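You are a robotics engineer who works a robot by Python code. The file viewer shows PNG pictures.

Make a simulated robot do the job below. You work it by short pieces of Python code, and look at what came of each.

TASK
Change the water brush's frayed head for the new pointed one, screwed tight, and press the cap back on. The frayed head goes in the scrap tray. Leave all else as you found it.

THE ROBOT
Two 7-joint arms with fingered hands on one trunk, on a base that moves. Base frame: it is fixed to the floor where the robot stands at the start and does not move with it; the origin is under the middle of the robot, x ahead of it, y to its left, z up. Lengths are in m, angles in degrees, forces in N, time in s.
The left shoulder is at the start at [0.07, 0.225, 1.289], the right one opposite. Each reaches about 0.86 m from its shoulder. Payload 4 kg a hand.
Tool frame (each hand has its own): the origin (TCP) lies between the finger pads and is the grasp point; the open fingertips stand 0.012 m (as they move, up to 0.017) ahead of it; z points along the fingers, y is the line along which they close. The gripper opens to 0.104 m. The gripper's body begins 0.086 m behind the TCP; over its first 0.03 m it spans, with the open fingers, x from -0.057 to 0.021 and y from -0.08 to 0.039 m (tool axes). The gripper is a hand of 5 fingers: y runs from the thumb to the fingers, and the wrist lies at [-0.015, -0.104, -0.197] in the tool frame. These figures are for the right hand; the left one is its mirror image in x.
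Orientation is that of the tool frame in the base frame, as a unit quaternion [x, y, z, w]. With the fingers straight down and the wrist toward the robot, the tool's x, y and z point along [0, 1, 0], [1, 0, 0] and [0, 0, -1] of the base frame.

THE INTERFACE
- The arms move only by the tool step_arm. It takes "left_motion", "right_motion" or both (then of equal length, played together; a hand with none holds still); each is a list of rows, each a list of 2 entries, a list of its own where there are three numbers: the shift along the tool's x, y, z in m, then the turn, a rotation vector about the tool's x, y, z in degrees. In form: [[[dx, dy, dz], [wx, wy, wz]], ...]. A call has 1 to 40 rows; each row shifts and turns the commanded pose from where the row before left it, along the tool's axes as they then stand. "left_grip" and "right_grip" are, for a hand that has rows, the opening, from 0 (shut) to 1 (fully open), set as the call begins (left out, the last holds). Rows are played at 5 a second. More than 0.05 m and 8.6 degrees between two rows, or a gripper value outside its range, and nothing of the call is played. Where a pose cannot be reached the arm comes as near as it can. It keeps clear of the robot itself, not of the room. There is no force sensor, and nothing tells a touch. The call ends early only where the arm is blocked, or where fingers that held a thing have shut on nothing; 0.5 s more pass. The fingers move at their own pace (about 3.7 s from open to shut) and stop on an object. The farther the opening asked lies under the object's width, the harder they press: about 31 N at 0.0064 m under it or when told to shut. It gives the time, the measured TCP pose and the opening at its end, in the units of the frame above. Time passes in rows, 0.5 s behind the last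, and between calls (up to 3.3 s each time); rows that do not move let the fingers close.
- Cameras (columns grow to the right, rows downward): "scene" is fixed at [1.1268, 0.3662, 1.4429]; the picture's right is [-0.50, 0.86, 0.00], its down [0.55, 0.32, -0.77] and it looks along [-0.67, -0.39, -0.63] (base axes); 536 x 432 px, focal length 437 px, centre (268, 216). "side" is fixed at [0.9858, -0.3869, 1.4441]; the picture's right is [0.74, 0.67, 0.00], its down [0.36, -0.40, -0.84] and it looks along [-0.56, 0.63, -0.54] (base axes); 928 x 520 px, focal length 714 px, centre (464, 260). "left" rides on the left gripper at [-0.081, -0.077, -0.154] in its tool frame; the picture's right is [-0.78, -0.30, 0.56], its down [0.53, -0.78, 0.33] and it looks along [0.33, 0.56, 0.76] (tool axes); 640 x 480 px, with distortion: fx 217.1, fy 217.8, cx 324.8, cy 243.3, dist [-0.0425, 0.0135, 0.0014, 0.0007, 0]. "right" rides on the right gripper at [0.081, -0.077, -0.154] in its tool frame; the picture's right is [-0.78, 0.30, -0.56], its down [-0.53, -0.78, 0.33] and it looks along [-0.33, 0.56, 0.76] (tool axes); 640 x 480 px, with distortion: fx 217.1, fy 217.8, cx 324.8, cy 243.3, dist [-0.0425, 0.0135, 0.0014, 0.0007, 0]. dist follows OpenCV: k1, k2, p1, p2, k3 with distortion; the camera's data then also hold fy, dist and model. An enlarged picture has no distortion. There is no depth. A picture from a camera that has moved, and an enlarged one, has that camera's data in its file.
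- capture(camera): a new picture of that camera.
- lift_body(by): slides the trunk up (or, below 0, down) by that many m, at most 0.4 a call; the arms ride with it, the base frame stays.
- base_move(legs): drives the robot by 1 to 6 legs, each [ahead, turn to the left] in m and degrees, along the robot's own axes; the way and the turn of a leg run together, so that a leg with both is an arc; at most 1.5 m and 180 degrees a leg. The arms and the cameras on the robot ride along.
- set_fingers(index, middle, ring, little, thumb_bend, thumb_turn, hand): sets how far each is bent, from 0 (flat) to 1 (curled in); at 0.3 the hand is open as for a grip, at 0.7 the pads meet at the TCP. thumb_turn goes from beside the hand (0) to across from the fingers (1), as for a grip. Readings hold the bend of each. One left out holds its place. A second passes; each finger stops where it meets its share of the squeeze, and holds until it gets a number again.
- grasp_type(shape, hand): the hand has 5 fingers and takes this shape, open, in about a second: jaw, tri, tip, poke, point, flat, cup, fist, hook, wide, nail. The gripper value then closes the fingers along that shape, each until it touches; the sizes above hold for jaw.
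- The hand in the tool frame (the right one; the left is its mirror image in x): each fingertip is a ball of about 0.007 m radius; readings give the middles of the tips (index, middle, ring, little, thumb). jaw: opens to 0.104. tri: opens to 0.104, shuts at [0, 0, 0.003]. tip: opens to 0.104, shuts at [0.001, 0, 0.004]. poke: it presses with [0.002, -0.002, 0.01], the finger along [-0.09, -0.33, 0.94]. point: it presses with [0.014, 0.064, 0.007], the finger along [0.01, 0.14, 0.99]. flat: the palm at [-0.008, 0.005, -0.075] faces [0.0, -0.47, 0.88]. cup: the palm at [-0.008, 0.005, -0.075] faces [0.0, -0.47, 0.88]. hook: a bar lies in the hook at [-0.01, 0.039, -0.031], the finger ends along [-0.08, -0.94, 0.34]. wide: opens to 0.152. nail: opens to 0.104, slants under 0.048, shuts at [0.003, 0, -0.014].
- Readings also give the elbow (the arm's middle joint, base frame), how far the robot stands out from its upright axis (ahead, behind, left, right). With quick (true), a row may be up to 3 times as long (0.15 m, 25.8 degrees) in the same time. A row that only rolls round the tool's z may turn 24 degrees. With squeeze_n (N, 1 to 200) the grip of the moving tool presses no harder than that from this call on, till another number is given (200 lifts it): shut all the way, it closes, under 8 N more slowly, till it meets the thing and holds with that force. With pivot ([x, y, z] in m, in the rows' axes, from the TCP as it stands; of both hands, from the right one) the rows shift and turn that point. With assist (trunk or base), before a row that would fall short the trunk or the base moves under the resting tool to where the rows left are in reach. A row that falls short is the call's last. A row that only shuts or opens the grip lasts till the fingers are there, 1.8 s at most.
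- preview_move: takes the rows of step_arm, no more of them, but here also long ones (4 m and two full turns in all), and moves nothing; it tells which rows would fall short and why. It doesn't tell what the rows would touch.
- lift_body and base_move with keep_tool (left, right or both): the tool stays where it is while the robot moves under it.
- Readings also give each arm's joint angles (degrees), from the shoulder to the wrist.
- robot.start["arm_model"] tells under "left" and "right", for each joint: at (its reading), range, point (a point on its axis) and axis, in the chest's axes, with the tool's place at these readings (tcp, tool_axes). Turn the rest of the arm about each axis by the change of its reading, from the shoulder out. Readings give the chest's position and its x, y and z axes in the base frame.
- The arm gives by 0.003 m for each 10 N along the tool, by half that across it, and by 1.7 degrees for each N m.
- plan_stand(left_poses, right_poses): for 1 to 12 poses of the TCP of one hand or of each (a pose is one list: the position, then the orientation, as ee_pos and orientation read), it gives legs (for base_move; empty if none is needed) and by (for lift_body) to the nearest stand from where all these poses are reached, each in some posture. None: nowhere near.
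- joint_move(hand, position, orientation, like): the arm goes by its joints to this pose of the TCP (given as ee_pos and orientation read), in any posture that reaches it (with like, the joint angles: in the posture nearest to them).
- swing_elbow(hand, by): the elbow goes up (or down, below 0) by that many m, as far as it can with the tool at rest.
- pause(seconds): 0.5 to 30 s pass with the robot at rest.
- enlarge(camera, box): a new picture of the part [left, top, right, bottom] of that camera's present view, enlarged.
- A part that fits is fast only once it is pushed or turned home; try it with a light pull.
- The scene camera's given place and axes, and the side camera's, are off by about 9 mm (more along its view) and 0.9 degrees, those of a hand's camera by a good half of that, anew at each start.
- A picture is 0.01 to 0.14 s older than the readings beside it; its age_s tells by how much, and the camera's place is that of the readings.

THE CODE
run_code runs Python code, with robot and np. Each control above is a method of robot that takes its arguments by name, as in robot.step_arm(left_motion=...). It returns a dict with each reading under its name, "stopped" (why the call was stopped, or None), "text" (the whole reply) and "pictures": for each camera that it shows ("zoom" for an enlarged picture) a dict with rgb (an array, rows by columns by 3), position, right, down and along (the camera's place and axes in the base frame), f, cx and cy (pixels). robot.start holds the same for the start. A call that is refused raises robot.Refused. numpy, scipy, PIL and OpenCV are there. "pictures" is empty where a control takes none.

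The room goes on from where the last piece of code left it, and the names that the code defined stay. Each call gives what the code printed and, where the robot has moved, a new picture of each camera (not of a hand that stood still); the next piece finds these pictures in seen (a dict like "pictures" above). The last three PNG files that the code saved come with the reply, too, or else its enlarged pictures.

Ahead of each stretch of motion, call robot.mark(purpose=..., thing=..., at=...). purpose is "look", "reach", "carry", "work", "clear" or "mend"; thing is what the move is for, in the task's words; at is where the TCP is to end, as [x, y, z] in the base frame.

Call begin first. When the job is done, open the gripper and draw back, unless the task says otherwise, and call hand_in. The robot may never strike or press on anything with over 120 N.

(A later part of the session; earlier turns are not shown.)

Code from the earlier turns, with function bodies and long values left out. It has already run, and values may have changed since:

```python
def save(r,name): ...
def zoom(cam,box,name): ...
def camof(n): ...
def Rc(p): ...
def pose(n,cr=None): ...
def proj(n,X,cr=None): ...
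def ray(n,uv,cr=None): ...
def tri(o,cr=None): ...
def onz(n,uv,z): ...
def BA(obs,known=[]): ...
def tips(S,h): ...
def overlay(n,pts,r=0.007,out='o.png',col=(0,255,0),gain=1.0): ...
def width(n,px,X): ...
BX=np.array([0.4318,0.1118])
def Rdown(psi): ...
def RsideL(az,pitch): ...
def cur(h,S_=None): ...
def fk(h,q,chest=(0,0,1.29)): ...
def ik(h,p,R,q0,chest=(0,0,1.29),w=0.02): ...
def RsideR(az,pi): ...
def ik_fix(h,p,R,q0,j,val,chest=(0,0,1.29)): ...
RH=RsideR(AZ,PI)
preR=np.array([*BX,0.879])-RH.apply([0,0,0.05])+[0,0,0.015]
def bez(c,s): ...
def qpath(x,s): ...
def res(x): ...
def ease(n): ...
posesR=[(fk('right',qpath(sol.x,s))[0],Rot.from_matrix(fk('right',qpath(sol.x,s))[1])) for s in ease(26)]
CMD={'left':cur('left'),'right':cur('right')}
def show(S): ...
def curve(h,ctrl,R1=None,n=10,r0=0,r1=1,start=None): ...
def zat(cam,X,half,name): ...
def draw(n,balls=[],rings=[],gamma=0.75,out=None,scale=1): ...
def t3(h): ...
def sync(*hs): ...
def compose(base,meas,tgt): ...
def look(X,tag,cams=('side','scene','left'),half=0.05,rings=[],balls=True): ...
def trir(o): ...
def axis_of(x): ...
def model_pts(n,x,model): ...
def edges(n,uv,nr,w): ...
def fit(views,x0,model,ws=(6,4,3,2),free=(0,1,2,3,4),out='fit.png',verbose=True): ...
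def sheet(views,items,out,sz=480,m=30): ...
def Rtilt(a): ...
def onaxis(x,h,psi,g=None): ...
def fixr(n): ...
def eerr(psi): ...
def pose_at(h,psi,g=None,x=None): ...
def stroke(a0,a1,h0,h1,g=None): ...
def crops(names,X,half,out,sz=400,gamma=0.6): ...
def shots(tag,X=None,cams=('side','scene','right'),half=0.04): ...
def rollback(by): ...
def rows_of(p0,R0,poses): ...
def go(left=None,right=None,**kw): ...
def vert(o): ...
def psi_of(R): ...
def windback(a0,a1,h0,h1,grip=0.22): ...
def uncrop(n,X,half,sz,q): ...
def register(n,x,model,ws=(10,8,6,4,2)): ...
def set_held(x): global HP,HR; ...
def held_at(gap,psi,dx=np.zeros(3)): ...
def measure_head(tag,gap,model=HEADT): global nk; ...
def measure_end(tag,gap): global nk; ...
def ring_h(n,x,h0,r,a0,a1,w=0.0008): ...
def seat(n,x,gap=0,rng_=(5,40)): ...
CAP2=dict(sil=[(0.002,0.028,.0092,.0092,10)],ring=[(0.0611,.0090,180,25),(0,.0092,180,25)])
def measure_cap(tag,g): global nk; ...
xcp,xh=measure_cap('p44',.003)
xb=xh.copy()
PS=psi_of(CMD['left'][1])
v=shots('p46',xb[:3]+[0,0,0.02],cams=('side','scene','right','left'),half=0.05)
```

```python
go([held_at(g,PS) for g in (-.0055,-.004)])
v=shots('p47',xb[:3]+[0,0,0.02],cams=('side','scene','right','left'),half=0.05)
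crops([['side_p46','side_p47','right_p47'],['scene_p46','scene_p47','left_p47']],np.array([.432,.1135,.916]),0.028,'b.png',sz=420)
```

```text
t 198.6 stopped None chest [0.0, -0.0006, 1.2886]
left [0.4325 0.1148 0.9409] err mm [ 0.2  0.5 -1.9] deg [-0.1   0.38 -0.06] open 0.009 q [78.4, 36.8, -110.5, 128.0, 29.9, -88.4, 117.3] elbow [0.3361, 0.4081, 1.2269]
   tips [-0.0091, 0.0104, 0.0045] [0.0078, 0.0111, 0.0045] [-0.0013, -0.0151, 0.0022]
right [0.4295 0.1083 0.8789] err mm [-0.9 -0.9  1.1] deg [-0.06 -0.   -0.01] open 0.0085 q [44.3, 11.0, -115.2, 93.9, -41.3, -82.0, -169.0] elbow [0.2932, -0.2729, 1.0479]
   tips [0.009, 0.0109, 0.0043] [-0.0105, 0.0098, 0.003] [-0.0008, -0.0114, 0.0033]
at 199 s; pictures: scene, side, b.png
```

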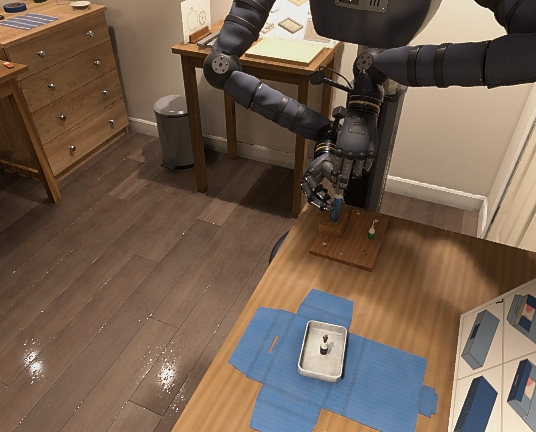

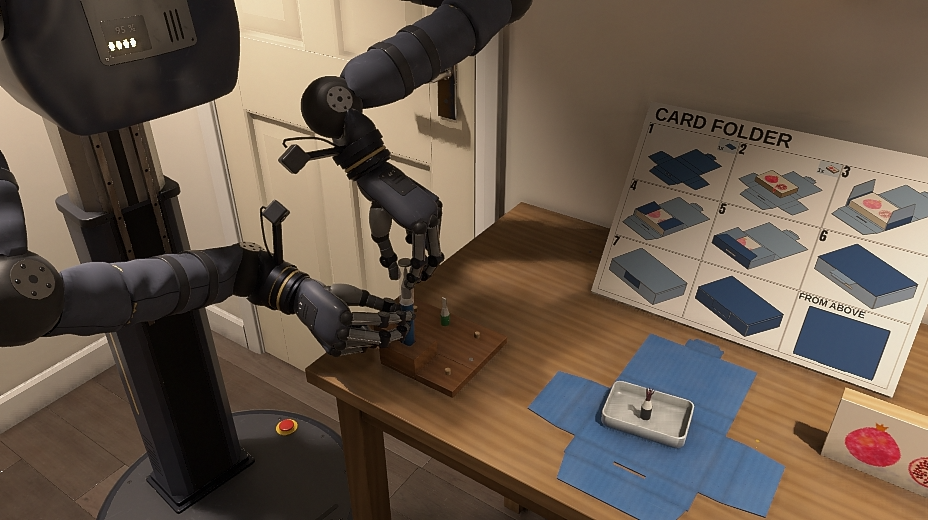

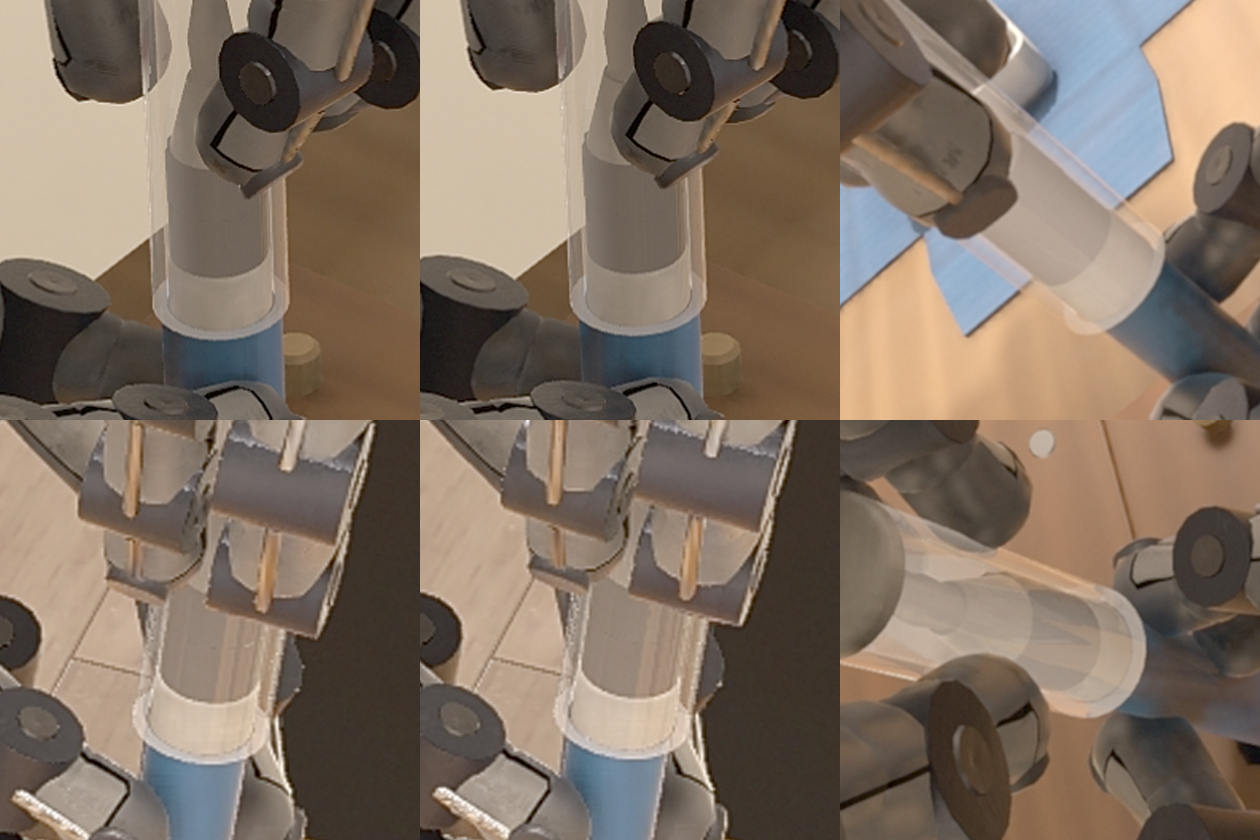

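```python
pL=CMD['left'][0]; pR=CMD['right'][0]
endL=np.array([0.47,0.20,1.08])
robot.mark(purpose='clear',thing='water brush, capped in its stand',at=endL.tolist())
go([CMD['left']]*3,[CMD['right']]*3,left_grip=0.33,right_grip=0.33,squeeze_n=15)
pl=curve('left',[pL+[0,0,0.07],pL+[0,0,0.12],endL],Rdown(0),14)
back=[(pR+(preR-pR)*u,RH) for u in (0.12,0.35,0.68,1.0)]+posesR[-3:-13:-1]
print(back[-1][0])
go(pl,back,left_grip=1,right_grip=1)
zoom('side',[360,255,450,355],'side_f.png'); zoom('scene',[300,162,380,232],'scene_f.png')
crops([['side2','side_f.png','scene2','scene_f.png']],np.array([.432,.112,.9]),0.068,'b.png',sz=460,gamma=0.75)
zoom('side',[350,240,720,460],'side_all.png')
```

```text
t 200.6 stopped None chest [0.0007, 0.0014, 1.2887]
left [0.4319 0.1159 0.9429] err mm [-0.4  1.6  0.1] deg [-0.1   0.38 -0.06] open 0.0344 q [78.5, 36.9, -110.4, 128.1, 30.1, -88.4, 117.3] elbow [0.3378, 0.4075, 1.2291]
   tips [-0.0094, 0.0245, 0.0037] [0.0078, 0.0252, 0.0038] [-0.0003, -0.0244, 0.003]
right [0.43   0.1088 0.8784] err mm [-0.4 -0.4  0.6] deg [-0.06 -0.   -0.01] open 0.0342 q [44.3, 10.9, -115.2, 93.7, -41.3, -81.9, -168.9] elbow [0.2932, -0.2729, 1.0479]
   tips [0.0089, 0.0254, 0.0038] [-0.008, 0.024, 0.0042] [0.0003, -0.0254, 0.0027]
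[ 0.432  -0.0243  0.9939]
t 203.8 stopped None chest [0.0002, 0.0011, 1.2886]
left [0.4695 0.2005 1.0809] err mm [-0.5  0.5  0.9] deg [-0.24  0.08 -0.  ] open 0.097 q [97.4, 60.4, -100.8, 132.2, 53.6, -74.2, 78.6] elbow [0.2524, 0.5009, 1.3083]
   tips [-0.0094, 0.0581, 0.0033] [0.0082, 0.0593, 0.0045] [-0.0001, -0.0596, 0.0017]
right [ 0.4303 -0.026   0.9941] err mm [-1.7 -1.7  0.2] deg [ 0.1  -0.01 -0.01] open 0.1028 q [81.2, 49.0, -129.8, 117.8, -68.8, -29.9, -148.2] elbow [0.2909, -0.4658, 1.2413]
   tips [0.0091, 0.0581, 0.0031] [-0.0077, 0.0596, 0.0034] [0.0005, -0.0598, 0.0014]
side_f.png 5.20 times; it has an f, cx and cy of its own 3714.6 770.8 26.0
scene_f.png 6.17 times; it has an f, cx and cy of its own 2695.8 -176.3 333.3
side_all.png 2.36 times; it has an f, cx and cy of its own 1688.4 296.2 47.3
at 206 s; pictures: scene, right, left, side, scene_f.png, b.png, side_all.png
```

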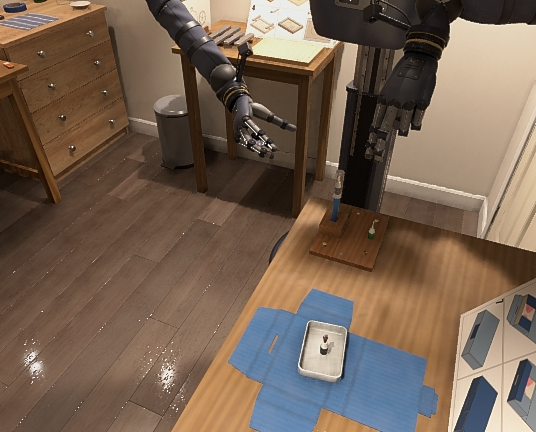

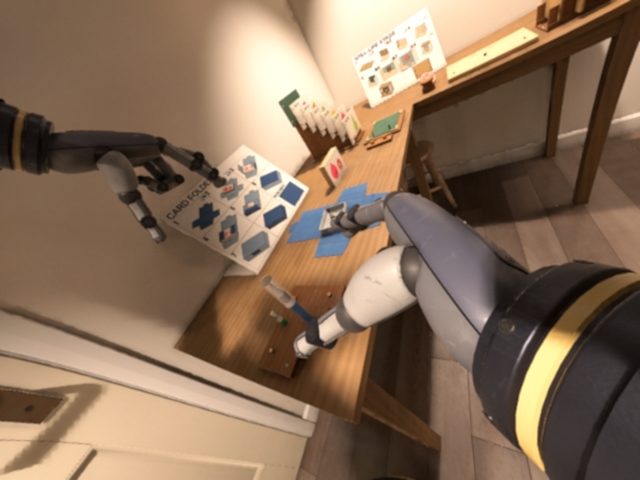

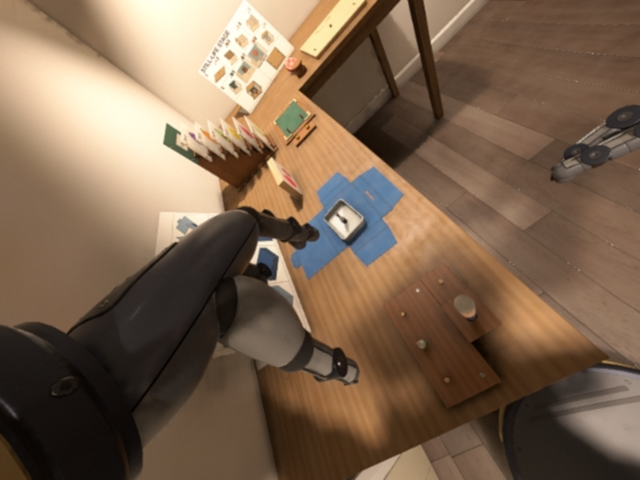

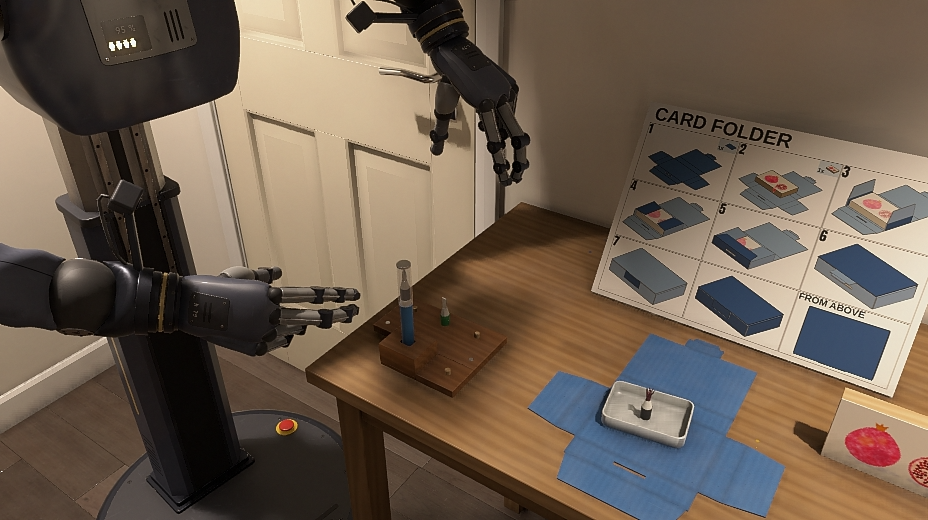

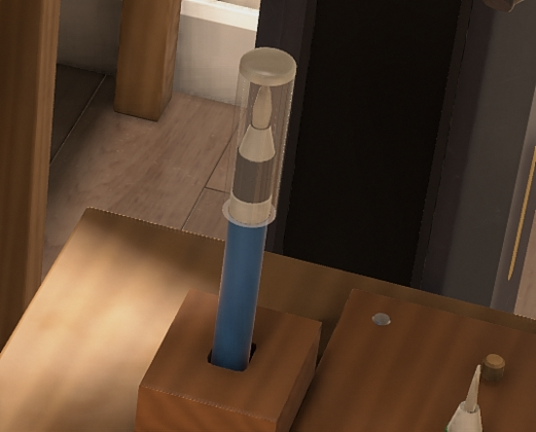

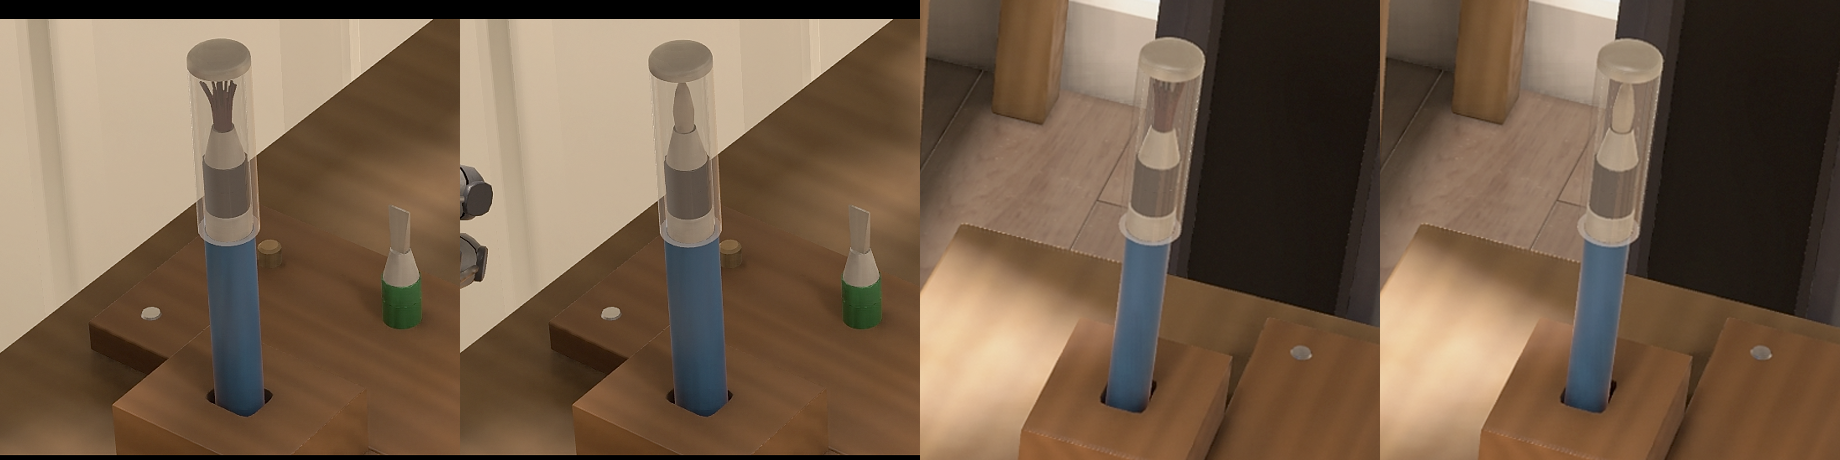

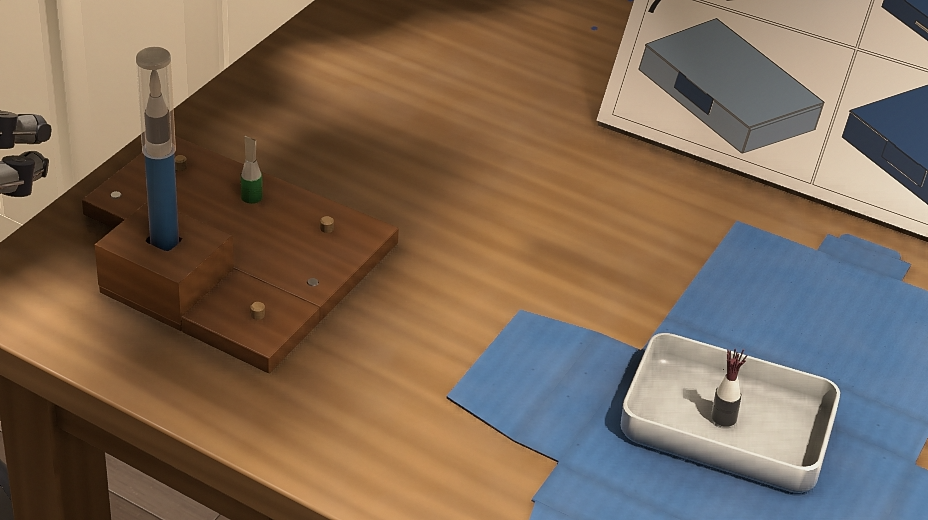

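Request:
hand_in()

```text
Handed in.
```

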